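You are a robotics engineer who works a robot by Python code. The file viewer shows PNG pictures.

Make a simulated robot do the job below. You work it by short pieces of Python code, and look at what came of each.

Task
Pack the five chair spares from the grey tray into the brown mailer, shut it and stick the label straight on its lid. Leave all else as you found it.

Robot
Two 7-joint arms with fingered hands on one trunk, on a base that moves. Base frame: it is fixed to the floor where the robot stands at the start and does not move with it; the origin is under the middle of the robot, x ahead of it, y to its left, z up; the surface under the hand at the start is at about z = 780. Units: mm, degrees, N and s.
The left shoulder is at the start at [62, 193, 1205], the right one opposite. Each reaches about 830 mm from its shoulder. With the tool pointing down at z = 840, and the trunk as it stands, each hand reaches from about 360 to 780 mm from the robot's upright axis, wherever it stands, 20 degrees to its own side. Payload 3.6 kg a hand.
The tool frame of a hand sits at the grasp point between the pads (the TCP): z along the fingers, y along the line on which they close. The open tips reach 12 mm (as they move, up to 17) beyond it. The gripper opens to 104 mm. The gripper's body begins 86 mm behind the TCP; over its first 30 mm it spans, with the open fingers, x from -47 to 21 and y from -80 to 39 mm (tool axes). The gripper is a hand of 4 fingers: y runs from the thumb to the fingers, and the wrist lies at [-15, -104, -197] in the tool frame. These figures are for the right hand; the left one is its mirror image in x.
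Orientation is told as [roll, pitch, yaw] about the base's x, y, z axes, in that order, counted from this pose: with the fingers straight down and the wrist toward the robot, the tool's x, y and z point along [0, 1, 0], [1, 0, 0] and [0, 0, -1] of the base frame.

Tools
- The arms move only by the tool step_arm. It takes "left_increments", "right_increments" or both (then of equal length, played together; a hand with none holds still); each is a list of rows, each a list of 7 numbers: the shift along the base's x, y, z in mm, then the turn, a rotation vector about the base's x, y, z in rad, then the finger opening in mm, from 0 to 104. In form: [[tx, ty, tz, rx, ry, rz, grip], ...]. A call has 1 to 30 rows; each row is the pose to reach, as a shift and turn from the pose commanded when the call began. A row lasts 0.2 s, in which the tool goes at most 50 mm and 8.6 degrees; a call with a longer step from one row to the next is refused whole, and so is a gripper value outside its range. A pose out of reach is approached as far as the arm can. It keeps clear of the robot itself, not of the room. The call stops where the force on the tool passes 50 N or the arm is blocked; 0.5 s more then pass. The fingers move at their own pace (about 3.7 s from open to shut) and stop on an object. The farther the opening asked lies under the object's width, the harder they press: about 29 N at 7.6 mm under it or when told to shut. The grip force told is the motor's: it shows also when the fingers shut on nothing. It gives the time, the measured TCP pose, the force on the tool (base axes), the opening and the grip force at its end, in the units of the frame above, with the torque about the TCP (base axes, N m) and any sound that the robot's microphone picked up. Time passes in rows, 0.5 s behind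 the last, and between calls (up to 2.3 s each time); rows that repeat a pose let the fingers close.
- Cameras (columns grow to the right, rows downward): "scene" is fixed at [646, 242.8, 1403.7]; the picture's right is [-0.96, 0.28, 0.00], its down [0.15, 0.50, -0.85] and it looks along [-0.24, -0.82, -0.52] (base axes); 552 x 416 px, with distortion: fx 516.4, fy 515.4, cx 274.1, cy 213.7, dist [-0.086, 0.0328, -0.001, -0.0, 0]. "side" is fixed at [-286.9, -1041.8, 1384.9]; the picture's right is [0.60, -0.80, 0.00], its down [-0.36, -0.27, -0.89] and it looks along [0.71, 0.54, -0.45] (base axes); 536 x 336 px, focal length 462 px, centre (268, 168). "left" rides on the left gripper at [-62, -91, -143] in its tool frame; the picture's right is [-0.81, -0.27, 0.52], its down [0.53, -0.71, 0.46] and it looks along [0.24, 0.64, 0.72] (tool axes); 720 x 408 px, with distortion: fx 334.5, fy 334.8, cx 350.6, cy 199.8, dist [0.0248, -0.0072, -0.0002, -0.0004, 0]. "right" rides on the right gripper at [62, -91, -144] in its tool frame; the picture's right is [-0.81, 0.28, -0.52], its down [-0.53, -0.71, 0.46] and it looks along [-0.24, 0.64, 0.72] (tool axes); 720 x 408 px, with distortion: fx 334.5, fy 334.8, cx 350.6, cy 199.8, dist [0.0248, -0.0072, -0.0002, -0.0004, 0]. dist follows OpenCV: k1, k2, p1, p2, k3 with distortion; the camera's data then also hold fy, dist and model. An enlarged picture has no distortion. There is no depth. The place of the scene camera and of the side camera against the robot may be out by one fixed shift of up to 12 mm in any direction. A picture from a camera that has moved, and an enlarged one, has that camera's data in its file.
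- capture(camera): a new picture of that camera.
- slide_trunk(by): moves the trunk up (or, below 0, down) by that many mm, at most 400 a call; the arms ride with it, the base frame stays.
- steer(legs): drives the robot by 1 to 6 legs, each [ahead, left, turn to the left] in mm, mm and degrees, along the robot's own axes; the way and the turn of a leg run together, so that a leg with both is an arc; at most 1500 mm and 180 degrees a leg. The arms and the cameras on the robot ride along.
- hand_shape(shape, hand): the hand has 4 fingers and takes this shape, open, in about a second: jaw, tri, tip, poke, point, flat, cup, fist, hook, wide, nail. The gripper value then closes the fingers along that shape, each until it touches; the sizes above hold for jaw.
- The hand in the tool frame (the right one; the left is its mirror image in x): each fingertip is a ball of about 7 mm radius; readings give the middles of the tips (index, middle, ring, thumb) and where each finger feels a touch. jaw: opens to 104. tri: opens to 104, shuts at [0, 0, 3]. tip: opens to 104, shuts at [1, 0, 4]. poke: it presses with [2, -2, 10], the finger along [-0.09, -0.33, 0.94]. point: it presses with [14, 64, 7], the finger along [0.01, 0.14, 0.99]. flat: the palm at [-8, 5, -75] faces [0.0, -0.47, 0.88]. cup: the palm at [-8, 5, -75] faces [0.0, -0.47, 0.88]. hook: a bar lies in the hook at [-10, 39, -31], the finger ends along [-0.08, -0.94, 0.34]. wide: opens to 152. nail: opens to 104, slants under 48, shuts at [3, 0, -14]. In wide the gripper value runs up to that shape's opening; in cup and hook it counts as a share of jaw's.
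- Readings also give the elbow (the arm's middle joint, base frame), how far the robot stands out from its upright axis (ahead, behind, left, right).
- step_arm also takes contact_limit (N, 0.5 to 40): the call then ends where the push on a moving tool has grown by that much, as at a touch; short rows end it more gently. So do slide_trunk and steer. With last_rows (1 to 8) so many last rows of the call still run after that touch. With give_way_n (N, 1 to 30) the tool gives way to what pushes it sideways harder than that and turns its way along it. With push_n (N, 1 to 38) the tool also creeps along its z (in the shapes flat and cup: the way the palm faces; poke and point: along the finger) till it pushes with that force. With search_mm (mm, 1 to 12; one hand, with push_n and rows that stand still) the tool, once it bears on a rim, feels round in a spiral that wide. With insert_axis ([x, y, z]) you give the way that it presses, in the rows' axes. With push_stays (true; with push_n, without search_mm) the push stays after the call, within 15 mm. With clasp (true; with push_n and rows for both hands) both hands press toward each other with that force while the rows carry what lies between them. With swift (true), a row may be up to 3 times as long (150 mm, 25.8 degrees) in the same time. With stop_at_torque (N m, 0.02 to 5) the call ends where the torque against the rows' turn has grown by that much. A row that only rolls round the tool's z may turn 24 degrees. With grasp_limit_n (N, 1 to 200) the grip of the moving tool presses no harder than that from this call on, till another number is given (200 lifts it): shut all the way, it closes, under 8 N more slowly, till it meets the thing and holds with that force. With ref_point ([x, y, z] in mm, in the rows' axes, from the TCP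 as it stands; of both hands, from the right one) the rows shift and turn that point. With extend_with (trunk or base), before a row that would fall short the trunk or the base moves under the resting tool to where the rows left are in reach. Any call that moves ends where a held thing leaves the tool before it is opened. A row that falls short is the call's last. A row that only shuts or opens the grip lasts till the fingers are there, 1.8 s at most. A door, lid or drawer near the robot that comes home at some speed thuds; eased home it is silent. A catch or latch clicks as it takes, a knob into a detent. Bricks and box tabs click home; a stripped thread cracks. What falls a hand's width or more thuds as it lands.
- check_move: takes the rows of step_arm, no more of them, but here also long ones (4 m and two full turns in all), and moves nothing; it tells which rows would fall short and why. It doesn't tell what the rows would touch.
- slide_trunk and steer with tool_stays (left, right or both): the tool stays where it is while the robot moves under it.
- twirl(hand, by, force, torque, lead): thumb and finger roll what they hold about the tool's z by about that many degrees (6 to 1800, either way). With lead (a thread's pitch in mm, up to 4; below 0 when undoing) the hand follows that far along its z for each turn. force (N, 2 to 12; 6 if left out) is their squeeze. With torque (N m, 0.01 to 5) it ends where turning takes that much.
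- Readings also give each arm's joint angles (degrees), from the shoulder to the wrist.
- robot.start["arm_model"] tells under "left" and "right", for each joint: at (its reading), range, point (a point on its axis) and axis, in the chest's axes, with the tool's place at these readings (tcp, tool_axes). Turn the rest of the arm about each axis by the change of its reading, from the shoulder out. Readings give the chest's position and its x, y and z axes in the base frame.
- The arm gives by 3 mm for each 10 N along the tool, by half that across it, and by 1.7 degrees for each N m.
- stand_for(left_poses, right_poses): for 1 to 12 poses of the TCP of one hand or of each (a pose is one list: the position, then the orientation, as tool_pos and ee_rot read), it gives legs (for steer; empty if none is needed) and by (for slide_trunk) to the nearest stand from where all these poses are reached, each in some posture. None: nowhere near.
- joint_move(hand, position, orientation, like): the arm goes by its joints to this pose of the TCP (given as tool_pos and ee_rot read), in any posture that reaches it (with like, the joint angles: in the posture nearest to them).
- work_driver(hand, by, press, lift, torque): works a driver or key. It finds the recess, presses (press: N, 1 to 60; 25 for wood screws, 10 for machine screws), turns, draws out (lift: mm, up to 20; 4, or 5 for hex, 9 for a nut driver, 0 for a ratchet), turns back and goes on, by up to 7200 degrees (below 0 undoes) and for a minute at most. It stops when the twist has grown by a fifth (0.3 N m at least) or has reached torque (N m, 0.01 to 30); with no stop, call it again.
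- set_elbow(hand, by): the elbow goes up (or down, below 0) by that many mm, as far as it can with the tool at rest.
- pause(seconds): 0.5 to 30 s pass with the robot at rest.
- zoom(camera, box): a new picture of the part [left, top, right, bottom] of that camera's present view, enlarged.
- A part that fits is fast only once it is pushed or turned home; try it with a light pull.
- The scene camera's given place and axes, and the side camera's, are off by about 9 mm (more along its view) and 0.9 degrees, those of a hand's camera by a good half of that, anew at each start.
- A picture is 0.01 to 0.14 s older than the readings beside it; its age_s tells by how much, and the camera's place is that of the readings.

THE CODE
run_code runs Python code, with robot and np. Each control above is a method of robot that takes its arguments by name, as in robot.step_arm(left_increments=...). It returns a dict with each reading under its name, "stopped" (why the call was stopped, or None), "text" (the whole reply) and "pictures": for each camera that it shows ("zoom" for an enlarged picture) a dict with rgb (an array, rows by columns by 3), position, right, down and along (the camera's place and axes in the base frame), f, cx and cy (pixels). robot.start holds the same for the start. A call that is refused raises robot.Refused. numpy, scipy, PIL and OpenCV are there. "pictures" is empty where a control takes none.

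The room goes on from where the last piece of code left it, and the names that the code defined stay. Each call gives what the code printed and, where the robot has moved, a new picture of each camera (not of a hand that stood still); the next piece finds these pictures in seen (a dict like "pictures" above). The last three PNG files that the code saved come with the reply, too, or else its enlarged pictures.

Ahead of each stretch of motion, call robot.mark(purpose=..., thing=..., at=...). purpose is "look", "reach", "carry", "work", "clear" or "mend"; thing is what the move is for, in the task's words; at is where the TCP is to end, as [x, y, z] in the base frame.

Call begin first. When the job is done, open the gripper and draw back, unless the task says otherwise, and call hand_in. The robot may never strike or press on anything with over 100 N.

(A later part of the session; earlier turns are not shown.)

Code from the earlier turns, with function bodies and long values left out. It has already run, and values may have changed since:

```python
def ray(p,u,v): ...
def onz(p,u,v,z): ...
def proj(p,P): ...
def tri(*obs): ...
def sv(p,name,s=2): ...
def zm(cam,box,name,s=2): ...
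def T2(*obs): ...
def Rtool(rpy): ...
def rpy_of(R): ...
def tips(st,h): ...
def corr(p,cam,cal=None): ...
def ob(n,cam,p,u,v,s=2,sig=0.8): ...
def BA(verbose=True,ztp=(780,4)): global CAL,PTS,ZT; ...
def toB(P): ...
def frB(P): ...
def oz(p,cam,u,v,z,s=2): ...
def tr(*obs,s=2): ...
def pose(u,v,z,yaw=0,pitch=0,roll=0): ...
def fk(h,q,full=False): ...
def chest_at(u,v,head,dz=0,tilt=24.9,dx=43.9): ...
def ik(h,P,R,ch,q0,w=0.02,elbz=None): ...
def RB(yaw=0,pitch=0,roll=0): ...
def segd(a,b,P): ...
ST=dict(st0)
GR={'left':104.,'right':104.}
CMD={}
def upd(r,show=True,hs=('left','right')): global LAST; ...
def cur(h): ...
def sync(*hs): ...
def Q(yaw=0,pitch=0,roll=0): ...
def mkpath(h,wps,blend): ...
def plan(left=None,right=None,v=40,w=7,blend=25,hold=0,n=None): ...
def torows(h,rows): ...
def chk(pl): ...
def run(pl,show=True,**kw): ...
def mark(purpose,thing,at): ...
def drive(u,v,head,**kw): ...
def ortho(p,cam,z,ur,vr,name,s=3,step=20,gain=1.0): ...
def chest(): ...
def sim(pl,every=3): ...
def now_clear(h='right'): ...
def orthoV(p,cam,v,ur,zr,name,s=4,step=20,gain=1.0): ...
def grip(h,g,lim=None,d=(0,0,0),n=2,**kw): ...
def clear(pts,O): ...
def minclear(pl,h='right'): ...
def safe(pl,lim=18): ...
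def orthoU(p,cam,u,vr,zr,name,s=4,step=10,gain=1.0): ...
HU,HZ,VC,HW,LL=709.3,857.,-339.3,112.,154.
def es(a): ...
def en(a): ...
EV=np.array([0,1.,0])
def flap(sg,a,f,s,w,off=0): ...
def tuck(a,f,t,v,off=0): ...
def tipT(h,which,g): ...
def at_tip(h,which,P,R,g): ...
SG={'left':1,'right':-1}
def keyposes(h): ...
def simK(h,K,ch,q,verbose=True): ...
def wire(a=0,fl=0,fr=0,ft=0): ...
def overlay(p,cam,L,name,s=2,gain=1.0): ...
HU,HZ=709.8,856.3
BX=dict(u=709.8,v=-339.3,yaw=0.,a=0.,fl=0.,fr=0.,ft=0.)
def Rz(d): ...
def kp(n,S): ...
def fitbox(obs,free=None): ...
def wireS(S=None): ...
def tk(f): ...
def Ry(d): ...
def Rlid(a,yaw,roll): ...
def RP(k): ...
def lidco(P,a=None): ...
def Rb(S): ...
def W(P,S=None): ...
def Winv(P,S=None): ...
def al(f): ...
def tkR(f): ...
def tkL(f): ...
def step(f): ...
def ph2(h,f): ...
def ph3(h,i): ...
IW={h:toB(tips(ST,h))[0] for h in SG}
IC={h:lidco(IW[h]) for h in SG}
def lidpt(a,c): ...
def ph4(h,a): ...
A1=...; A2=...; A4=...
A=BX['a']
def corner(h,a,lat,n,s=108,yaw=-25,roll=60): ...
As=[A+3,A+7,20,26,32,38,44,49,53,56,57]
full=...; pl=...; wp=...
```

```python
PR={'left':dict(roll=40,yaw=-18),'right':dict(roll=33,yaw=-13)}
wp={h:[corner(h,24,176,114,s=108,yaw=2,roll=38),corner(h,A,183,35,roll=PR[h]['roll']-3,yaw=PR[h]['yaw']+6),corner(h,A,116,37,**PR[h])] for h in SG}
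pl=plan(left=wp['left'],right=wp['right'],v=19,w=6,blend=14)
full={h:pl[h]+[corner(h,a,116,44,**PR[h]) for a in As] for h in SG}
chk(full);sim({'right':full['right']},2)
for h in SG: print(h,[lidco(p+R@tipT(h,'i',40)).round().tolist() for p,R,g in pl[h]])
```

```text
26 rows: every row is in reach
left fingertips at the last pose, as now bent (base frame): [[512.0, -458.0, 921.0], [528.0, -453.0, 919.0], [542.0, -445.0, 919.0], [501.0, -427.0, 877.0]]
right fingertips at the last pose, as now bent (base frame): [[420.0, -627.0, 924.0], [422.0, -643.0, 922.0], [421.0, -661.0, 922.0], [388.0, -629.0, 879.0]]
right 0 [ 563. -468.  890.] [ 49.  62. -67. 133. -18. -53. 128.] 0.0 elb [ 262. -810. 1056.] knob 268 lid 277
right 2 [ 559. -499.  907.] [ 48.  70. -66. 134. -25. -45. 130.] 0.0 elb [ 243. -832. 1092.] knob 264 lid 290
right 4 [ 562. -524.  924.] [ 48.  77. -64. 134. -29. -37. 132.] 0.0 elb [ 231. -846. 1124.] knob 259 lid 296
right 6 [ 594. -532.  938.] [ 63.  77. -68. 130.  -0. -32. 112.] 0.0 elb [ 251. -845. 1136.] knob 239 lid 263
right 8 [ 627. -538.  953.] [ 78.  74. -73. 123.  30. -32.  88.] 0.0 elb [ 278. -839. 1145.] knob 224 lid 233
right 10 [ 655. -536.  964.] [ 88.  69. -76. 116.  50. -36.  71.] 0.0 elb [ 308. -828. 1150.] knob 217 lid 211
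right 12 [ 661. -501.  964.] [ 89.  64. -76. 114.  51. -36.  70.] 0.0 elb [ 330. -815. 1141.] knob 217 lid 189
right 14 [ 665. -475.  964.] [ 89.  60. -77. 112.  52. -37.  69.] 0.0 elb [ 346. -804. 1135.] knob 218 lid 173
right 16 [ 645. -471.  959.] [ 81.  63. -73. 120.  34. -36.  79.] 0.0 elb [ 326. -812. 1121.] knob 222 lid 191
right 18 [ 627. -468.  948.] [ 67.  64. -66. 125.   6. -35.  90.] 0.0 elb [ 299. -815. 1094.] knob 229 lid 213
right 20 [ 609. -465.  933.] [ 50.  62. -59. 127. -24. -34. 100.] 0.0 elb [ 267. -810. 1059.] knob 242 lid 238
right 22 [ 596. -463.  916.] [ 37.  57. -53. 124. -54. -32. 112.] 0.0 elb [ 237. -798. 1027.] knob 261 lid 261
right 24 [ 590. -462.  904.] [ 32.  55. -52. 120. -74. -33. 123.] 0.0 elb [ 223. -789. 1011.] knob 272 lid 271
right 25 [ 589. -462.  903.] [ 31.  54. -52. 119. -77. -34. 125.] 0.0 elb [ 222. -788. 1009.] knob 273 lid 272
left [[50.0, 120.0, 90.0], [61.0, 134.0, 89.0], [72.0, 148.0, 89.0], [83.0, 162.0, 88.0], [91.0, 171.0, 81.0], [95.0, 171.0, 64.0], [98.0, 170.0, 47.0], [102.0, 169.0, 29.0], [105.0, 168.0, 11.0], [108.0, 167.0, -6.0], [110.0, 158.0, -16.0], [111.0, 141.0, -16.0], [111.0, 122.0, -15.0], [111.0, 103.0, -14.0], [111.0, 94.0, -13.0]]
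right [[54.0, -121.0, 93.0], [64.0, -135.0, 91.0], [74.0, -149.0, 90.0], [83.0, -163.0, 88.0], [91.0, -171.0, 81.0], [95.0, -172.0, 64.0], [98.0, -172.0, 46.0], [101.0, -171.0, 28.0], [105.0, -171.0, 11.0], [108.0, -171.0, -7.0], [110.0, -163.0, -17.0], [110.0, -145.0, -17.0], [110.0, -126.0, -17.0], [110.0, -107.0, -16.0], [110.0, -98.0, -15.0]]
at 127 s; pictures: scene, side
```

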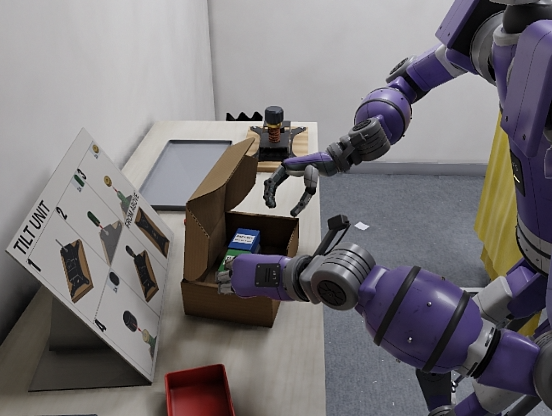

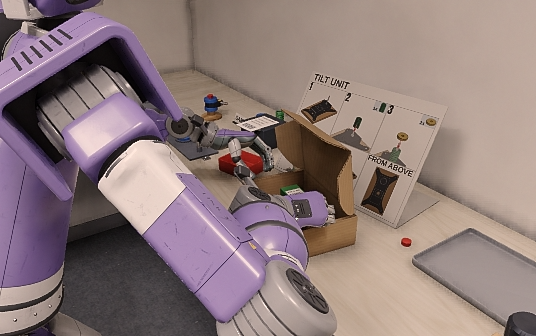

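```python
wp={h:[corner(h,24,176,114,s=108,yaw=2,roll=38),corner(h,A,183,37,roll=PR[h]['roll']-3,yaw=PR[h]['yaw']+6),corner(h,A,150,40,**PR[h]),corner(h,A,115,42,**PR[h])] for h in SG}
pl=plan(left=wp['left'],right=wp['right'],v=17,w=6,blend=12,hold=2)
mark('mend','side flaps of the mailer lid',wp['right'][-1][0])
r=run(pl)
BX.update(fl=95,fr=95)
print(lidco(toB(tips(ST,'left'))),lidco(toB(tips(ST,'right'))))
A1=robot.capture(camera='left')['pictures']['left'];overlay(A1,'left',wireS(),'z1.png',2,1.5)
A2=robot.capture(camera='right')['pictures']['right'];overlay(A2,'right',wireS(),'z2.png',2,1.5)
A4=zm('scene',[150,125,330,335],'z3.png',2);overlay(A4,'scene',wireS(),'z3.png',2,1.3)
```

```text
left [ 696.  -255.9  964.7] [-37.6  -7.5 -27.8] F [ 0.4  2.2 -0.8] w 40.7 g 0.1 elb [ 382.   11. 1040.] q [ 70.  37. -36.  82.  89. -61.   2.]
right [ 660.4 -472.6  963.5] [31.1 -7.5  3.4] F [ 0.3 -1.9 -0.4] w 41.0 g 0.0 elb [ 344. -804. 1133.] q [ 88.  60. -75. 114.  51. -38.  70.]
  > left_mean force: [1.03, 1.42, -0.26]
  > left_touch: [-, -, -, [-4.4, -26.9, 8.6]]
  > right_mean force: [-0.91, -1.76, -0.12]
  > right_touch: [-, -, -, [5.2, -26.1, 5.8]]
  > left joints allow a turn about the tool's z of: [60.0, -150.0]
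  > right joints allow a turn about the tool's z of: [140.0, -10.0]
[[112.01  93.92  -8.17]
 [101.88 106.42 -12.74]
 [ 94.69 121.17 -16.68]
 [108.43 117.17  43.27]] [[ 110.02  -96.37   -9.87]
 [ 100.77 -110.5   -13.1 ]
 [  95.03 -126.21  -18.04]
 [ 107.38 -115.92   41.66]]
at 131 s; pictures: scene, right, left, side, z1.png, z2.png, z3.png
```

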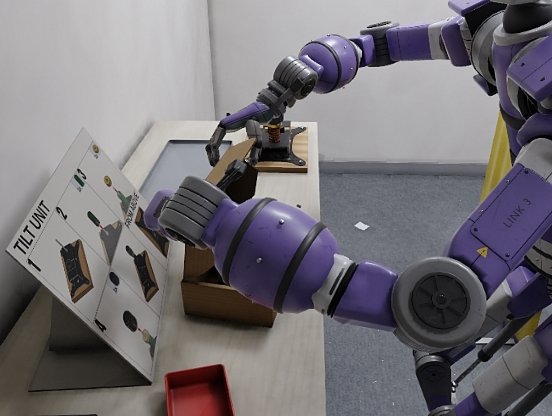

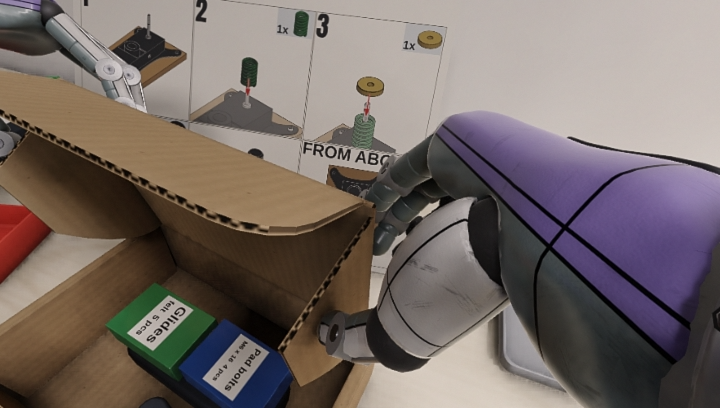

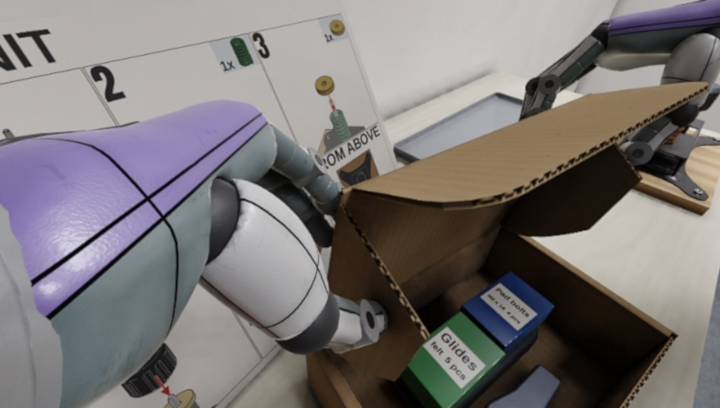

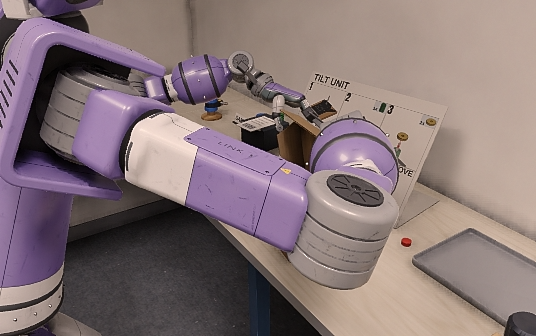

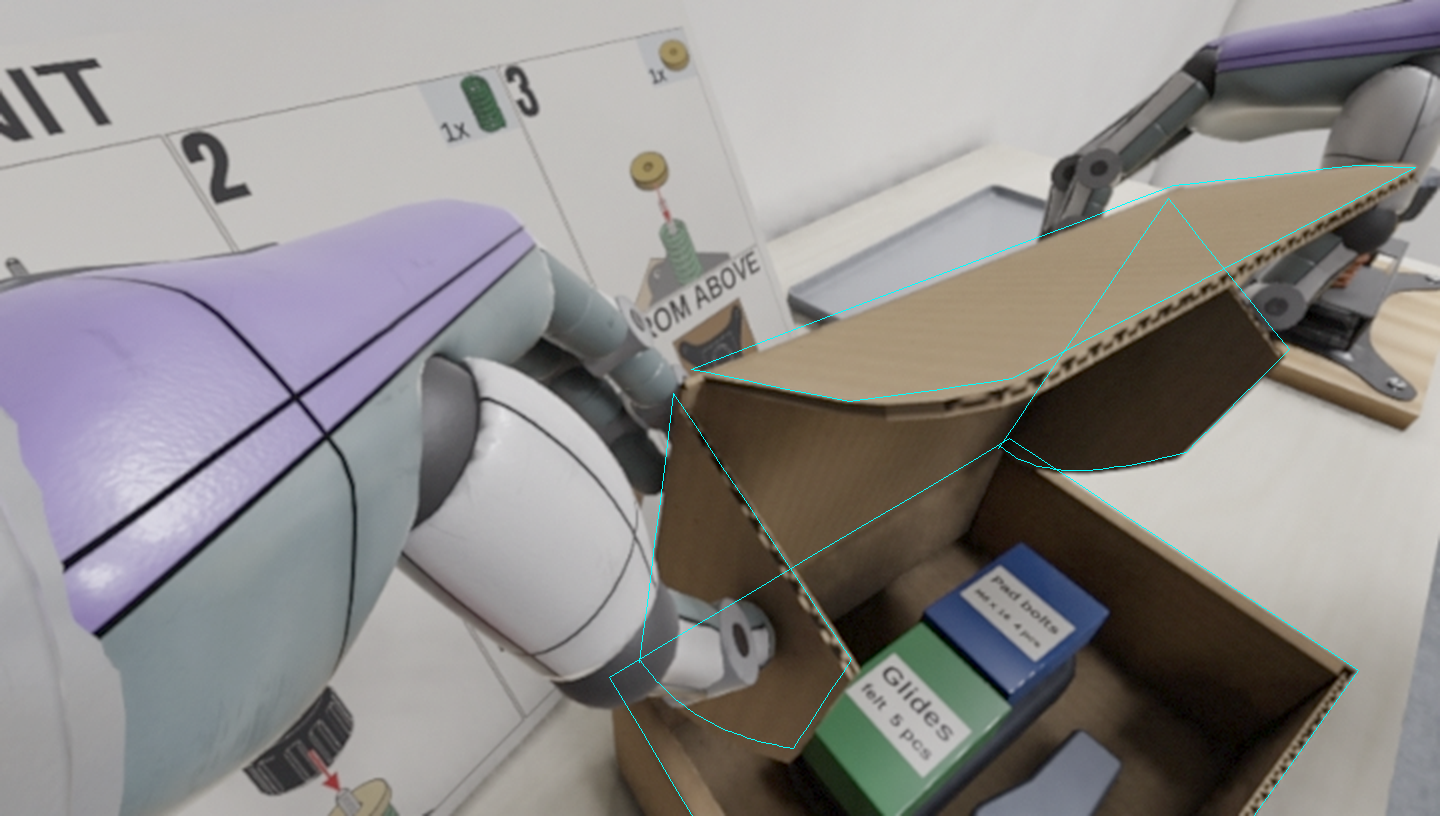

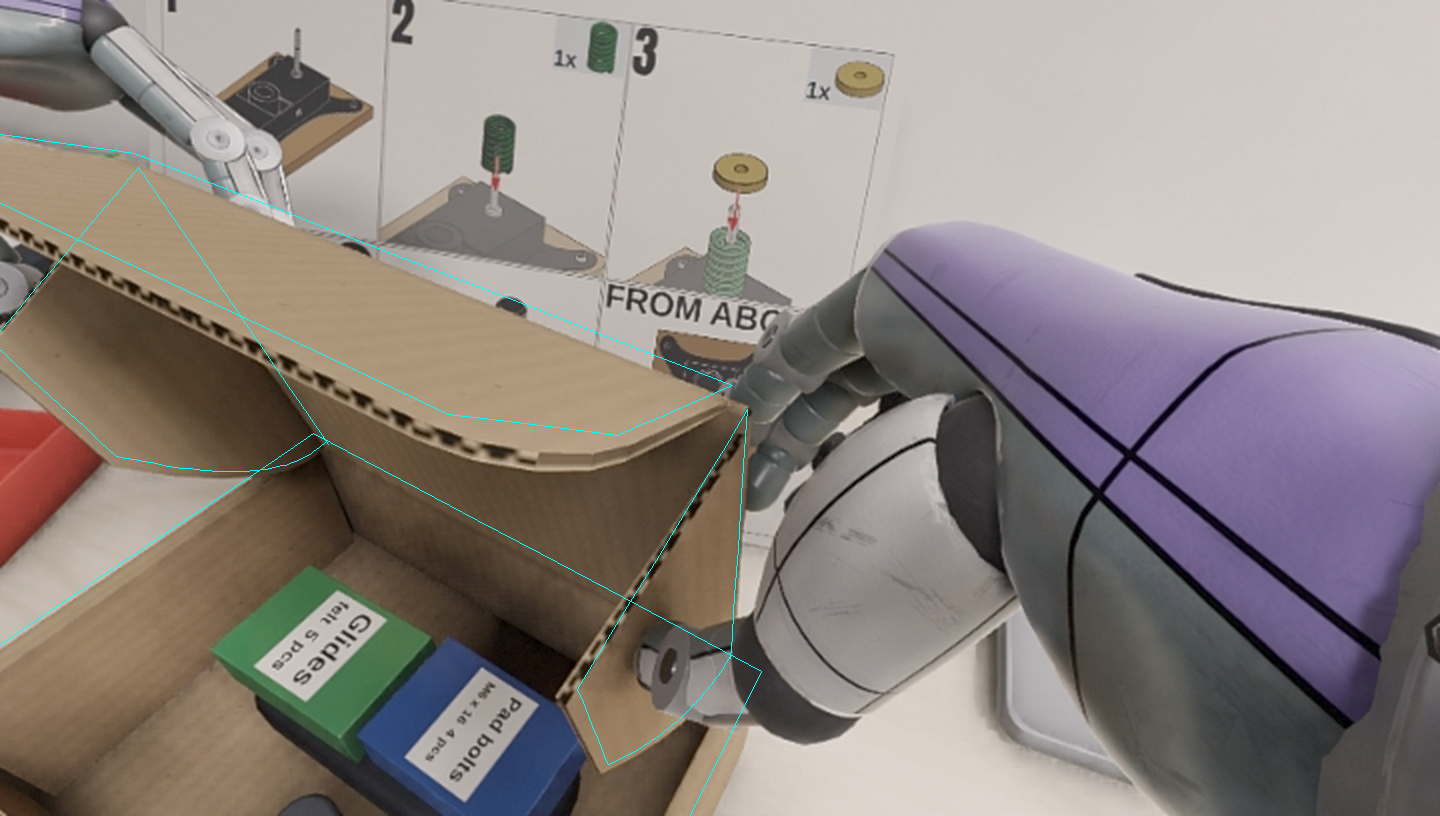

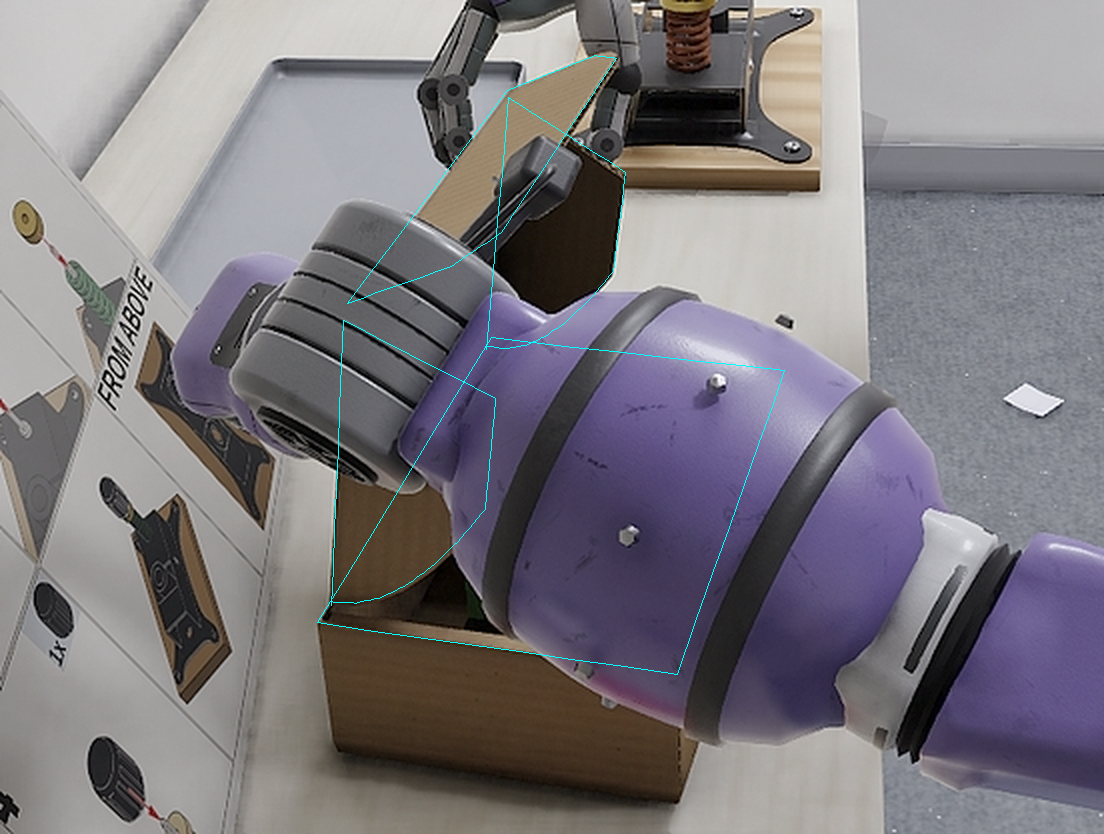

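```python
sync()
def swing(h,da,ds=0):
    p,R=CMD[h];c=lidco(p,A);return (lidpt(A+da,c+[ds,0,0]),Rb(BX)@Ry(-da)@Rb(BX).T@R,GR[h])
DA=[2,6,11,17,23,29,35,41,46,49,50,50,50]
pl={h:[swing(h,d,-2.5*min(1,d/15)) for d in DA] for h in SG}
if 'every row' in chk(pl)['text']:
    mark('work','lid of the brown mailer',pl['right'][-1][0])
    r=run(pl)
    BX.update(a=56)
    print(lidco(toB(tips(ST,'left'))),lidco(toB(tips(ST,'right'))))
    A1=robot.capture(camera='left')['pictures']['left'];overlay(A1,'left',wireS(),'z1.png',2,1.5)
    A2=robot.capture(camera='right')['pictures']['right'];overlay(A2,'right',wireS(),'z2.png',2,1.5)
    A4=zm('scene',[150,125,330,335],'z3.png',2);overlay(A4,'scene',wireS(),'z3.png',2,1.3)
```

```text
13 rows: every row is in reach
left fingertips at the last pose, as now bent (base frame): [[513.0, -459.0, 920.0], [529.0, -454.0, 917.0], [543.0, -446.0, 917.0], [503.0, -428.0, 874.0]]
right fingertips at the last pose, as now bent (base frame): [[422.0, -627.0, 923.0], [424.0, -644.0, 921.0], [423.0, -661.0, 922.0], [391.0, -631.0, 878.0]]
left [ 628.3 -245.1  901.2] [-14.  -53.7 -40.7] F [0.8 2.  3. ] w 41.0 g 0.0 elb [222. -21. 930.] q [ 27.  28.  -8.  97. 115. -42. -76.]
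right [ 592.5 -459.1  902.6] [ 13.4 -55.8  13.7] F [-0.3 -1.4 -1.5] w 41.3 g 0.1 elb [ 220. -779. 1002.] q [ 30.  53. -50. 118. -80. -33. 126.]
  > left_mean force: [1.25, 1.12, 2.88]
  > left_touch: [[-8.8, 22.5, 5.2], -, -, [-3.8, -27.4, 7.9]]
  > right_mean force: [-1.04, -1.47, -0.92]
  > right_touch: [-, -, -, [4.7, -25.6, 6.1]]
  > left joints allow a turn about the tool's z of: [150.0, -20.0]
  > right joints allow a turn about the tool's z of: [160.0, -110.0]
[[108.41  93.74  -6.04]
 [ 98.44 105.84 -10.14]
 [ 91.41 120.61 -14.27]
 [102.91 115.92  46.45]] [[ 108.28  -94.55   -7.44]
 [  99.09 -108.65  -11.  ]
 [  93.48 -124.34  -16.13]
 [ 103.51 -113.2    44.89]]
at 134 s; pictures: scene, right, left, side, z1.png, z2.png, z3.png
```

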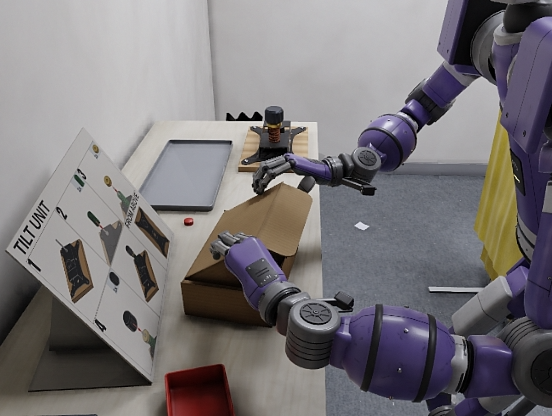

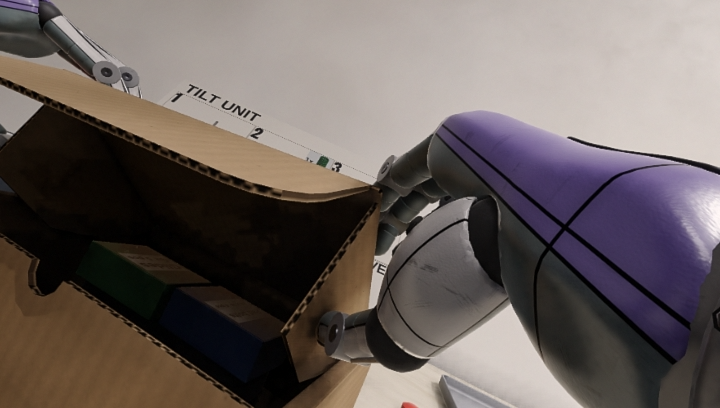

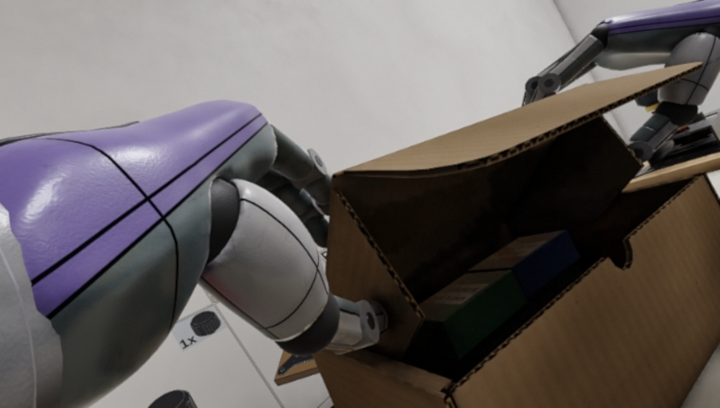

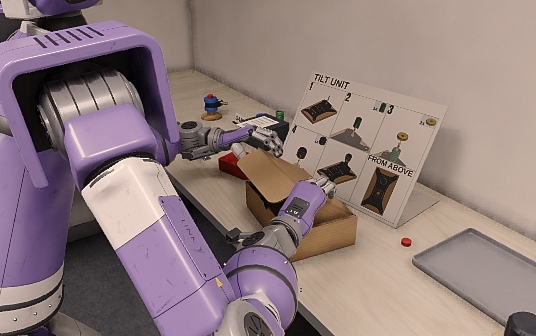

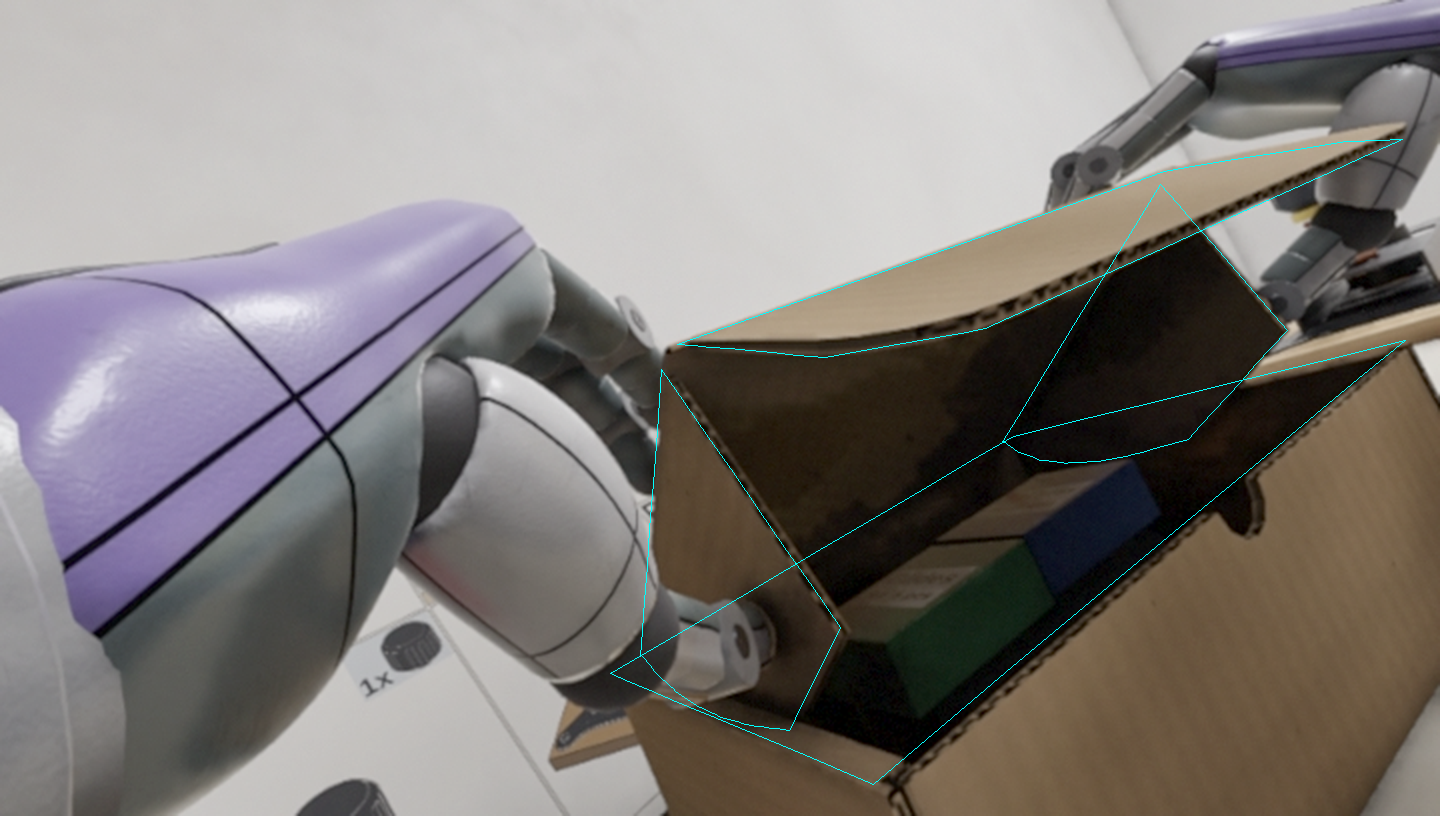

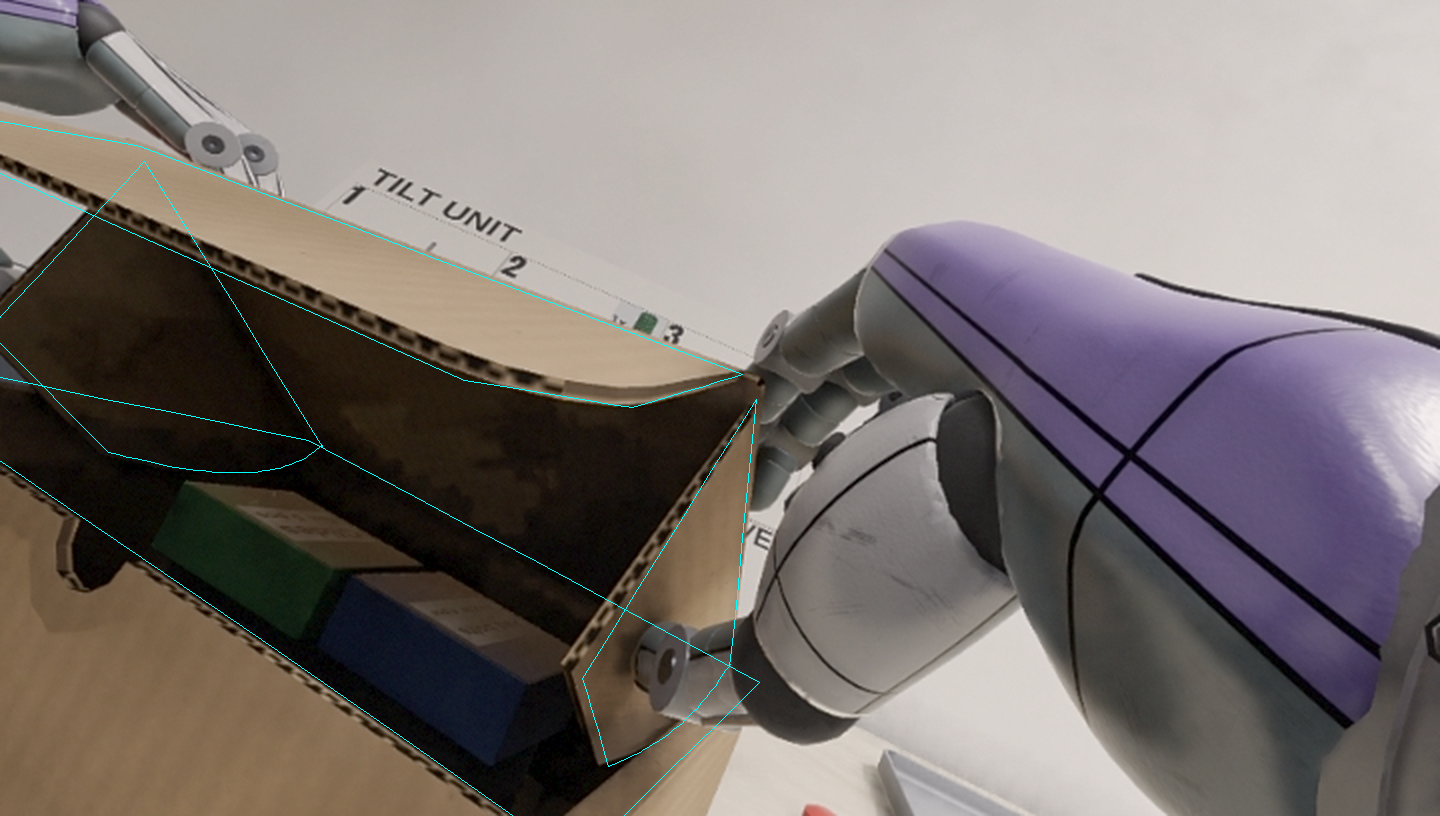

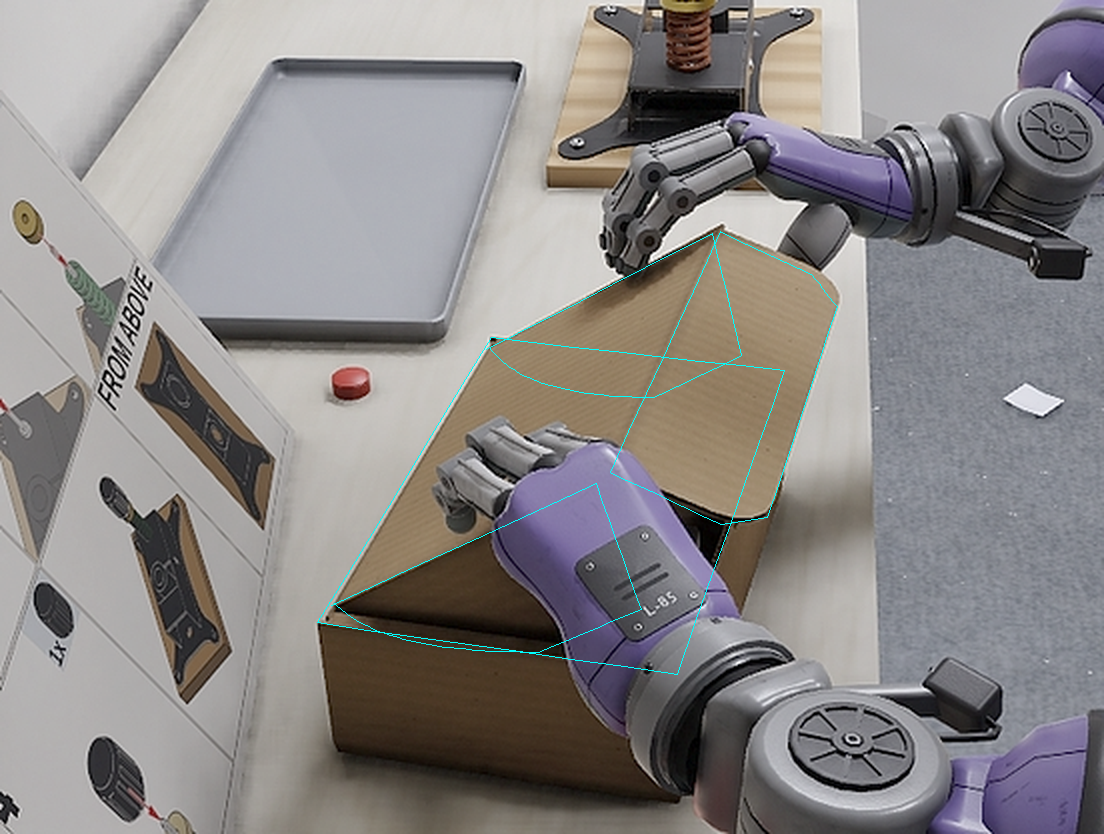

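```python
fitbox([(A4,'scene',2,dict(BLT=(318,624),BLB=(335,749),lidR=(722,228),BRT=(489,339))),(A1,'left',2,dict(tipL=(846,634),tipR=(1289,326),lidL=(666,350),FRT=(1410,343),tktR=(1403,128))),(A2,'right',2,dict(tipR=(566,665),lidR=(761,381)))],free=['u','v','yaw','a','fl','fr','ft'])
sync();A=BX['a']
def boxpt(fw,lat,up): return W([HU-fw,VC+lat,HZ+up])
def boxco(P): d=Winv(P)-[HU,VC,HZ];return d*[-1,1,1]
def Rbx(pitch=0,roll=0,yaw=0): return Rb(BX)@Ry(pitch)@Q(yaw,0,roll)
ROLL=8;LAT=8
def roof(a,f,t,sf,g,off=5.5,nf=-6.5):
    # thumb on the tuck flap; pitch chosen so that the middle finger lies on the lid
    T=W(tuck(a,f,t,VC+LAT,off))
    from scipy.optimize import brentq
    def e(p):
        P,R,_=at_tip('right','t',T,Rbx(p,ROLL),g);return lidco(P+R@tipT('right','m',g),a)[2]-nf
    p=brentq(e,-50,30);P,R,_=at_tip('right','t',T,Rbx(p,ROLL),g)
    return (P,R,float(g)),round(p,1),lidco(P+R@tipT('right','m',g),a)[0].round(1)
def f_for(g,sf=78):
    from scipy.optimize import brentq
    return brentq(lambda f: roof(A,f,np.interp(f,[50,107],[49,43]),sf,g)[2]-sf,60,125)
TK=[roof(A,f,t,0,88,off,nf) for f,t,off,nf in[(54,49,7,-24),(62,48,7,-17),(71,47,6.5,-11)]]+[roof(A,f_for(g),np.interp(f_for(g),[50,107],[49,43]),0,g) for g in(88,84,80,76,72,69)]
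print([(x[1],x[2]) for x in TK],[round(f_for(g),1) for g in(88,84,80,76,72,69)])
t0=boxco(toB(tips(ST,'right'))[3]);print(t0)
wr=[at_tip('right','t',boxpt(t0[0]+4,-138,t0[2]+8),CMD['right'][1],41),at_tip('right','t',boxpt(165,-140,108),Rbx(-28,22),75),at_tip('right','t',boxpt(180,LAT-10,106),Rbx(-6,ROLL),88),roof(A,46,49,0,88,8,-28)[0]]
wr[0]=(wr[0][0],wr[0][1],41);wr[1]=(wr[1][0],wr[1][1],88)
pl=plan(right=wr,v=26,w=6.5,blend=12)
full={'right':pl['right']+[x[0] for x in TK]+[roof(a,107,43,0,69)[0] for a in(60,65,70)]}
chk(full);sim(full,2)
print([boxco(p+R@tipT('right','t',min(g,41+5.6*i))).round().tolist() for i,(p,R,g) in enumerate(pl['right'])])
```

```text
{'u': 706.7, 'v': -369.0, 'yaw': -9.7, 'a': 55.9, 'fl': 94.8, 'fr': 97.5, 'ft': 54.0, 'z': 0.0, 'rx': 0.0, 'ry': 0.0}
{'scene:BLT': 0.7, 'scene:BLB': 0.9, 'scene:lidR': 1.1, 'scene:BRT': 2.3, 'left:tipL': 1.7, 'left:tipR': 2.5, 'left:lidL': 0.8, 'left:FRT': 1.8, 'left:tktR': 0.3, 'right:tipR': 1.3, 'right:lidR': 0.9}
[(-2.8, np.float64(104.6)), (-0.5, np.float64(96.5)), (1.3, np.float64(87.5)), (3.1, np.float64(78.0)), (1.3, np.float64(78.0)), (-0.3, np.float64(78.0)), (-1.6, np.float64(78.0)), (-2.8, np.float64(78.0)), (-3.6, np.float64(78.0))] [79.8, 86.2, 92.1, 98.1, 103.7, 107.9]
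[ 109.85 -113.24   20.67]
26 rows: right hand would fall short: row 6, 7, 8, 9, 10 (row 6: joint 4 at its end (1 is at the shoulder); short by 7.0 mm and 3.0 degrees; another posture of the arm reaches the last pose; with extend_with the robot looks for a place from which the rows are in reach)
right fingertips at the last pose, as now bent (base frame): [[474.0, -530.0, 887.0], [466.0, -545.0, 885.0], [458.0, -561.0, 887.0], [424.0, -510.0, 870.0]]
right 0 [ 588. -472.  906.] [ 29.  55. -50. 119. -80. -33. 128.] 0.0 elb [ 215. -792. 1013.] knob 271 lid 275
right 2 [ 577. -484.  932.] [ 32.  62. -51. 130. -54. -40. 112.] 0.0 elb [ 221. -811. 1042.] knob 275 lid 289
right 4 [ 567. -486.  961.] [ 40.  64. -53. 142. -27. -55.  97.] 0.0 elb [ 241. -817. 1058.] knob 285 lid 299
right 6 [ 560. -480.  986.] [ 63.  62. -65. 144.  -5. -70.  97.] 19.2 elb [ 295. -811. 1081.] knob 261 lid 283
right 8 [ 567. -432.  981.] [ 76.  48. -71. 143.   8. -91.  93.] 0.0 elb [ 366. -758. 1068.] knob 214 lid 267
right 10 [ 574. -383.  975.] [  81.   32.  -71.  134.   18. -102.   91.] 0.0 elb [ 417. -690. 1059.] knob 213 lid 222
right 12 [ 582. -344.  955.] [  82.   23.  -70.  122.   24. -105.   89.] 0.0 elb [ 438. -641. 1055.] knob 235 lid 188
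right 14 [ 585. -340.  938.] [  81.   22.  -72.  120.   23. -103.   89.] 0.0 elb [ 434. -640. 1048.] knob 235 lid 185
right 16 [ 592. -342.  921.] [  80.   23.  -70.  116.   26. -100.   88.] 0.0 elb [ 432. -641. 1045.] knob 234 lid 171
right 18 [ 600. -343.  912.] [ 80.  23. -71. 114.  25. -97.  87.] 0.0 elb [ 430. -643. 1043.] knob 234 lid 166
right 20 [ 603. -344.  910.] [ 79.  23. -72. 115.  22. -97.  88.] 0.0 elb [ 428. -644. 1041.] knob 233 lid 171
right 22 [ 607. -344.  908.] [ 79.  23. -73. 115.  19. -96.  88.] 0.0 elb [ 427. -645. 1040.] knob 232 lid 174
right 24 [ 599. -343.  892.] [ 76.  24. -80. 118.   5. -96.  93.] 0.0 elb [ 417. -646. 1026.] knob 233 lid 202
right 25 [ 597. -342.  882.] [ 75.  24. -84. 118.  -3. -95.  95.] 0.0 elb [ 411. -646. 1018.] knob 235 lid 216
[[112.0, -126.0, 25.0], [119.0, -139.0, 34.0], [128.0, -140.0, 49.0], [138.0, -140.0, 64.0], [147.0, -141.0, 79.0], [157.0, -140.0, 95.0], [165.0, -134.0, 107.0], [170.0, -110.0, 106.0], [174.0, -86.0, 105.0], [177.0, -61.0, 105.0], [178.0, -36.0, 106.0], [180.0, -11.0, 106.0], [178.0, 4.0, 93.0], [177.0, 8.0, 84.0]]
at 134 s; pictures: scene, side
```

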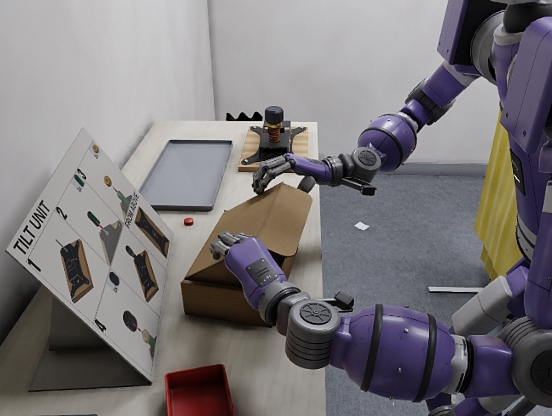

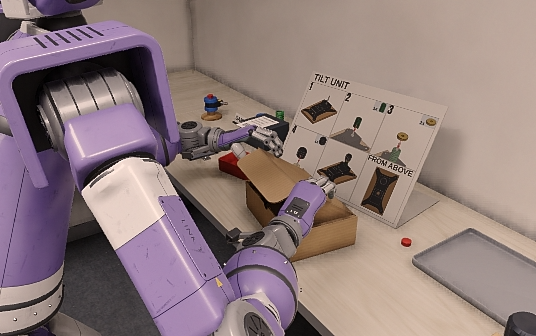

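```python
wr=[at_tip('right','t',boxpt(t0[0]+2,-138,t0[2]+10),CMD['right'][1],41),at_tip('right','t',boxpt(122,-140,108),Rbx(-16,22),80),at_tip('right','t',boxpt(168,LAT-14,106),Rbx(-5,ROLL),88),roof(A,46,49,0,88,8,-28)[0]]
wr[1]=(wr[1][0],wr[1][1],88)
pl=plan(right=wr,v=26,w=6.5,blend=12)
full={'right':pl['right']+[x[0] for x in TK]+[TK[-1][0]]*2}
if 'every row' in chk(full)['text']:
    mark('reach','tuck flap of the mailer lid',wr[-1][0])
    r=run(pl);upd(r,hs=['left'])
    print(boxco(toB(tips(ST,'right'))))
    A1=robot.capture(camera='left')['pictures']['left'];overlay(A1,'left',wireS(),'z1.png',2,1.5)
    A4=zm('scene',[150,125,330,335],'z3.png',2);overlay(A4,'scene',wireS(),'z3.png',2,1.3)
```

```text
27 rows: every row is in reach
right fingertips at the last pose, as now bent (base frame): [[483.0, -536.0, 907.0], [475.0, -550.0, 904.0], [467.0, -566.0, 906.0], [431.0, -514.0, 903.0]]
right [ 584.  -340.1  944.2] [ 8.  -1.6 -9.8] F [ 0.6 -0.4  0.3] w 89.1 g 0.0 elb [ 424. -630. 1032.] q [  77.   21.  -66.  120.   21. -106.   84.]
  > left_touch: [[-7.2, 22.5, 5.1], -, -, [-4.9, -25.8, 6.4]]
  > right joints allow a turn about the tool's z of: [80.0, -250.0]
left [ 627.3 -244.6  899.9] [-14.2 -53.6 -40.8] F [-0.1  1.7  1.9] w 39.7 g 0.1 elb [221. -17. 930.] q [ 28.  28.  -8.  97. 115. -42. -76.]
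  > left_touch: [[-7.2, 22.5, 5.1], -, -, [-4.9, -25.8, 6.4]]
  > right joints allow a turn about the tool's z of: [80.0, -250.0]
[[ 75.52  14.32  85.78]
 [ 74.48  -3.54  83.6 ]
 [ 74.75 -19.86  85.44]
 [178.51   7.56  83.56]]
at 138 s; pictures: scene, right, side, z1.png, z3.png
```

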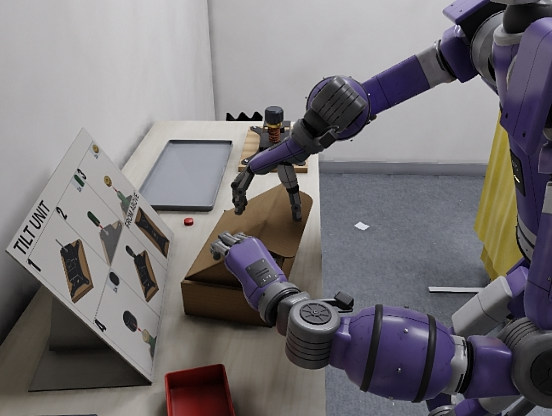

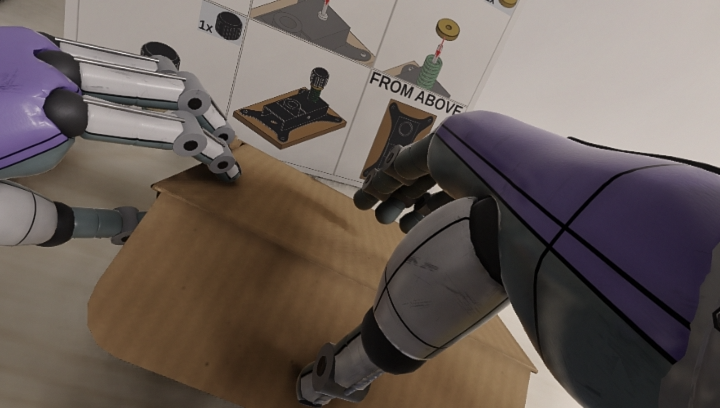

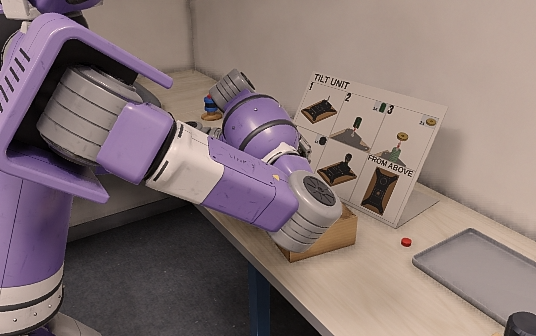

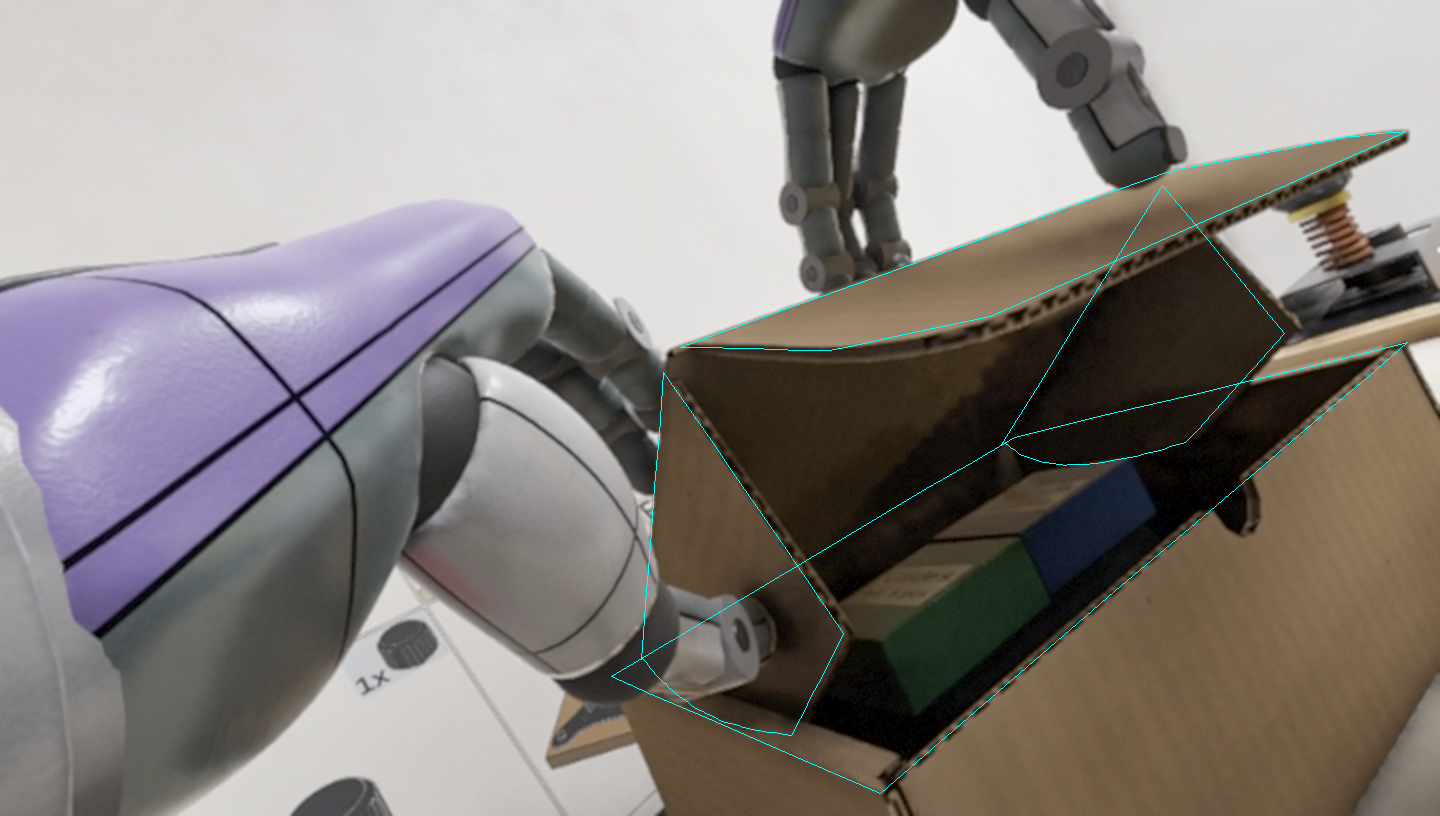

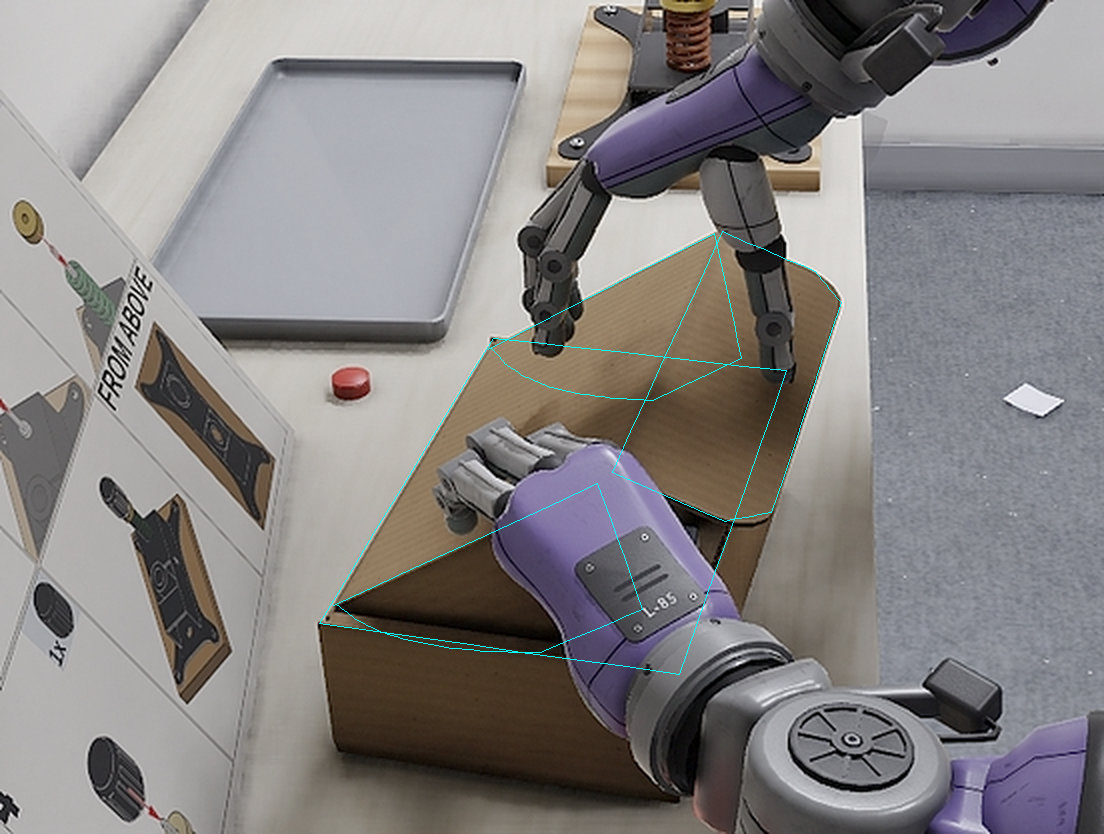

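```python
sync('right');BX['u']=707.3
TK=[roof(A,f,t,0,88,off,nf) for f,t,off,nf in[(54,49,7,-24),(62,48,7,-17),(71,47,6.5,-11)]]+[roof(A,f_for(g),np.interp(f_for(g),[50,107],[49,43]),0,g) for g in(88,84,80,76,72,68.5)]
mark('work','tuck flap of the mailer lid',roof(70,107,43,0,69)[0][0])
r=run({'right':[x[0] for x in TK]+[TK[-1][0]]*2});upd(r,hs=['left'])
BX['ft']=107
print(boxco(toB(tips(ST,'right'))),lidco(toB(tips(ST,'right'))))
A1=robot.capture(camera='left')['pictures']['left'];overlay(A1,'left',wireS(),'z1.png',2,1.5)
A2=robot.capture(camera='right')['pictures']['right'];overlay(A2,'right',wireS(),'z2.png',2,1.5)
A4=zm('scene',[150,125,330,335],'z3.png',2);overlay(A4,'scene',wireS(),'z3.png',2,1.3)
```

```text
right [ 605.2 -345.7  908.7] [ 8.1 -3.1 -9.3] F [-3.2 -0.7  1.1] w 83.2 g 4.9 elb [ 415. -639. 1022.] q [ 74.  22. -68. 116.  17. -98.  83.]
  > left_touch: [[-6.8, 20.7, 5.8], -, -, [-3.8, -25.5, 7.6]]
  > right_touch: [-, -, -, [-1.3, -42.4, 7.4]]
  > right joints allow a turn about the tool's z of: [80.0, -240.0]
  > stopped in row 10 (right hand): the held thing left the tool; the commanded pose is now the measured one
STOPPED stopped in row 10 (right hand): the held thing left the tool; the commanded pose is now the measured one
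left [ 627.5 -244.5  899.4] [-14.  -53.6 -40.8] F [ 1.2  1.6 -0.3] w 38.4 g 0.1 elb [217. -21. 929.] q [ 28.  28.  -8.  97. 115. -42. -76.]
  > left_touch: [[-6.8, 20.7, 5.8], -, -, [-3.8, -25.5, 7.6]]
  > right_touch: [-, -, -, [-1.3, -42.4, 7.4]]
  > right joints allow a turn about the tool's z of: [80.0, -240.0]
  > stopped in row 10 (right hand): the held thing left the tool; the commanded pose is now the measured one
STOPPED stopped in row 10 (right hand): the held thing left the tool; the commanded pose is now the measured one
[[ 60.77  11.6   50.09]
 [ 57.65  -4.77  50.45]
 [ 60.43 -21.81  50.6 ]
 [152.26   4.5   46.66]] [[ 78.4   11.6   -7.43]
 [ 76.02  -4.77  -9.47]
 [ 78.41 -21.81  -8.03]
 [152.25   4.5   46.7 ]]
at 141 s; pictures: scene, right, side, z1.png, z2.png, z3.png
```

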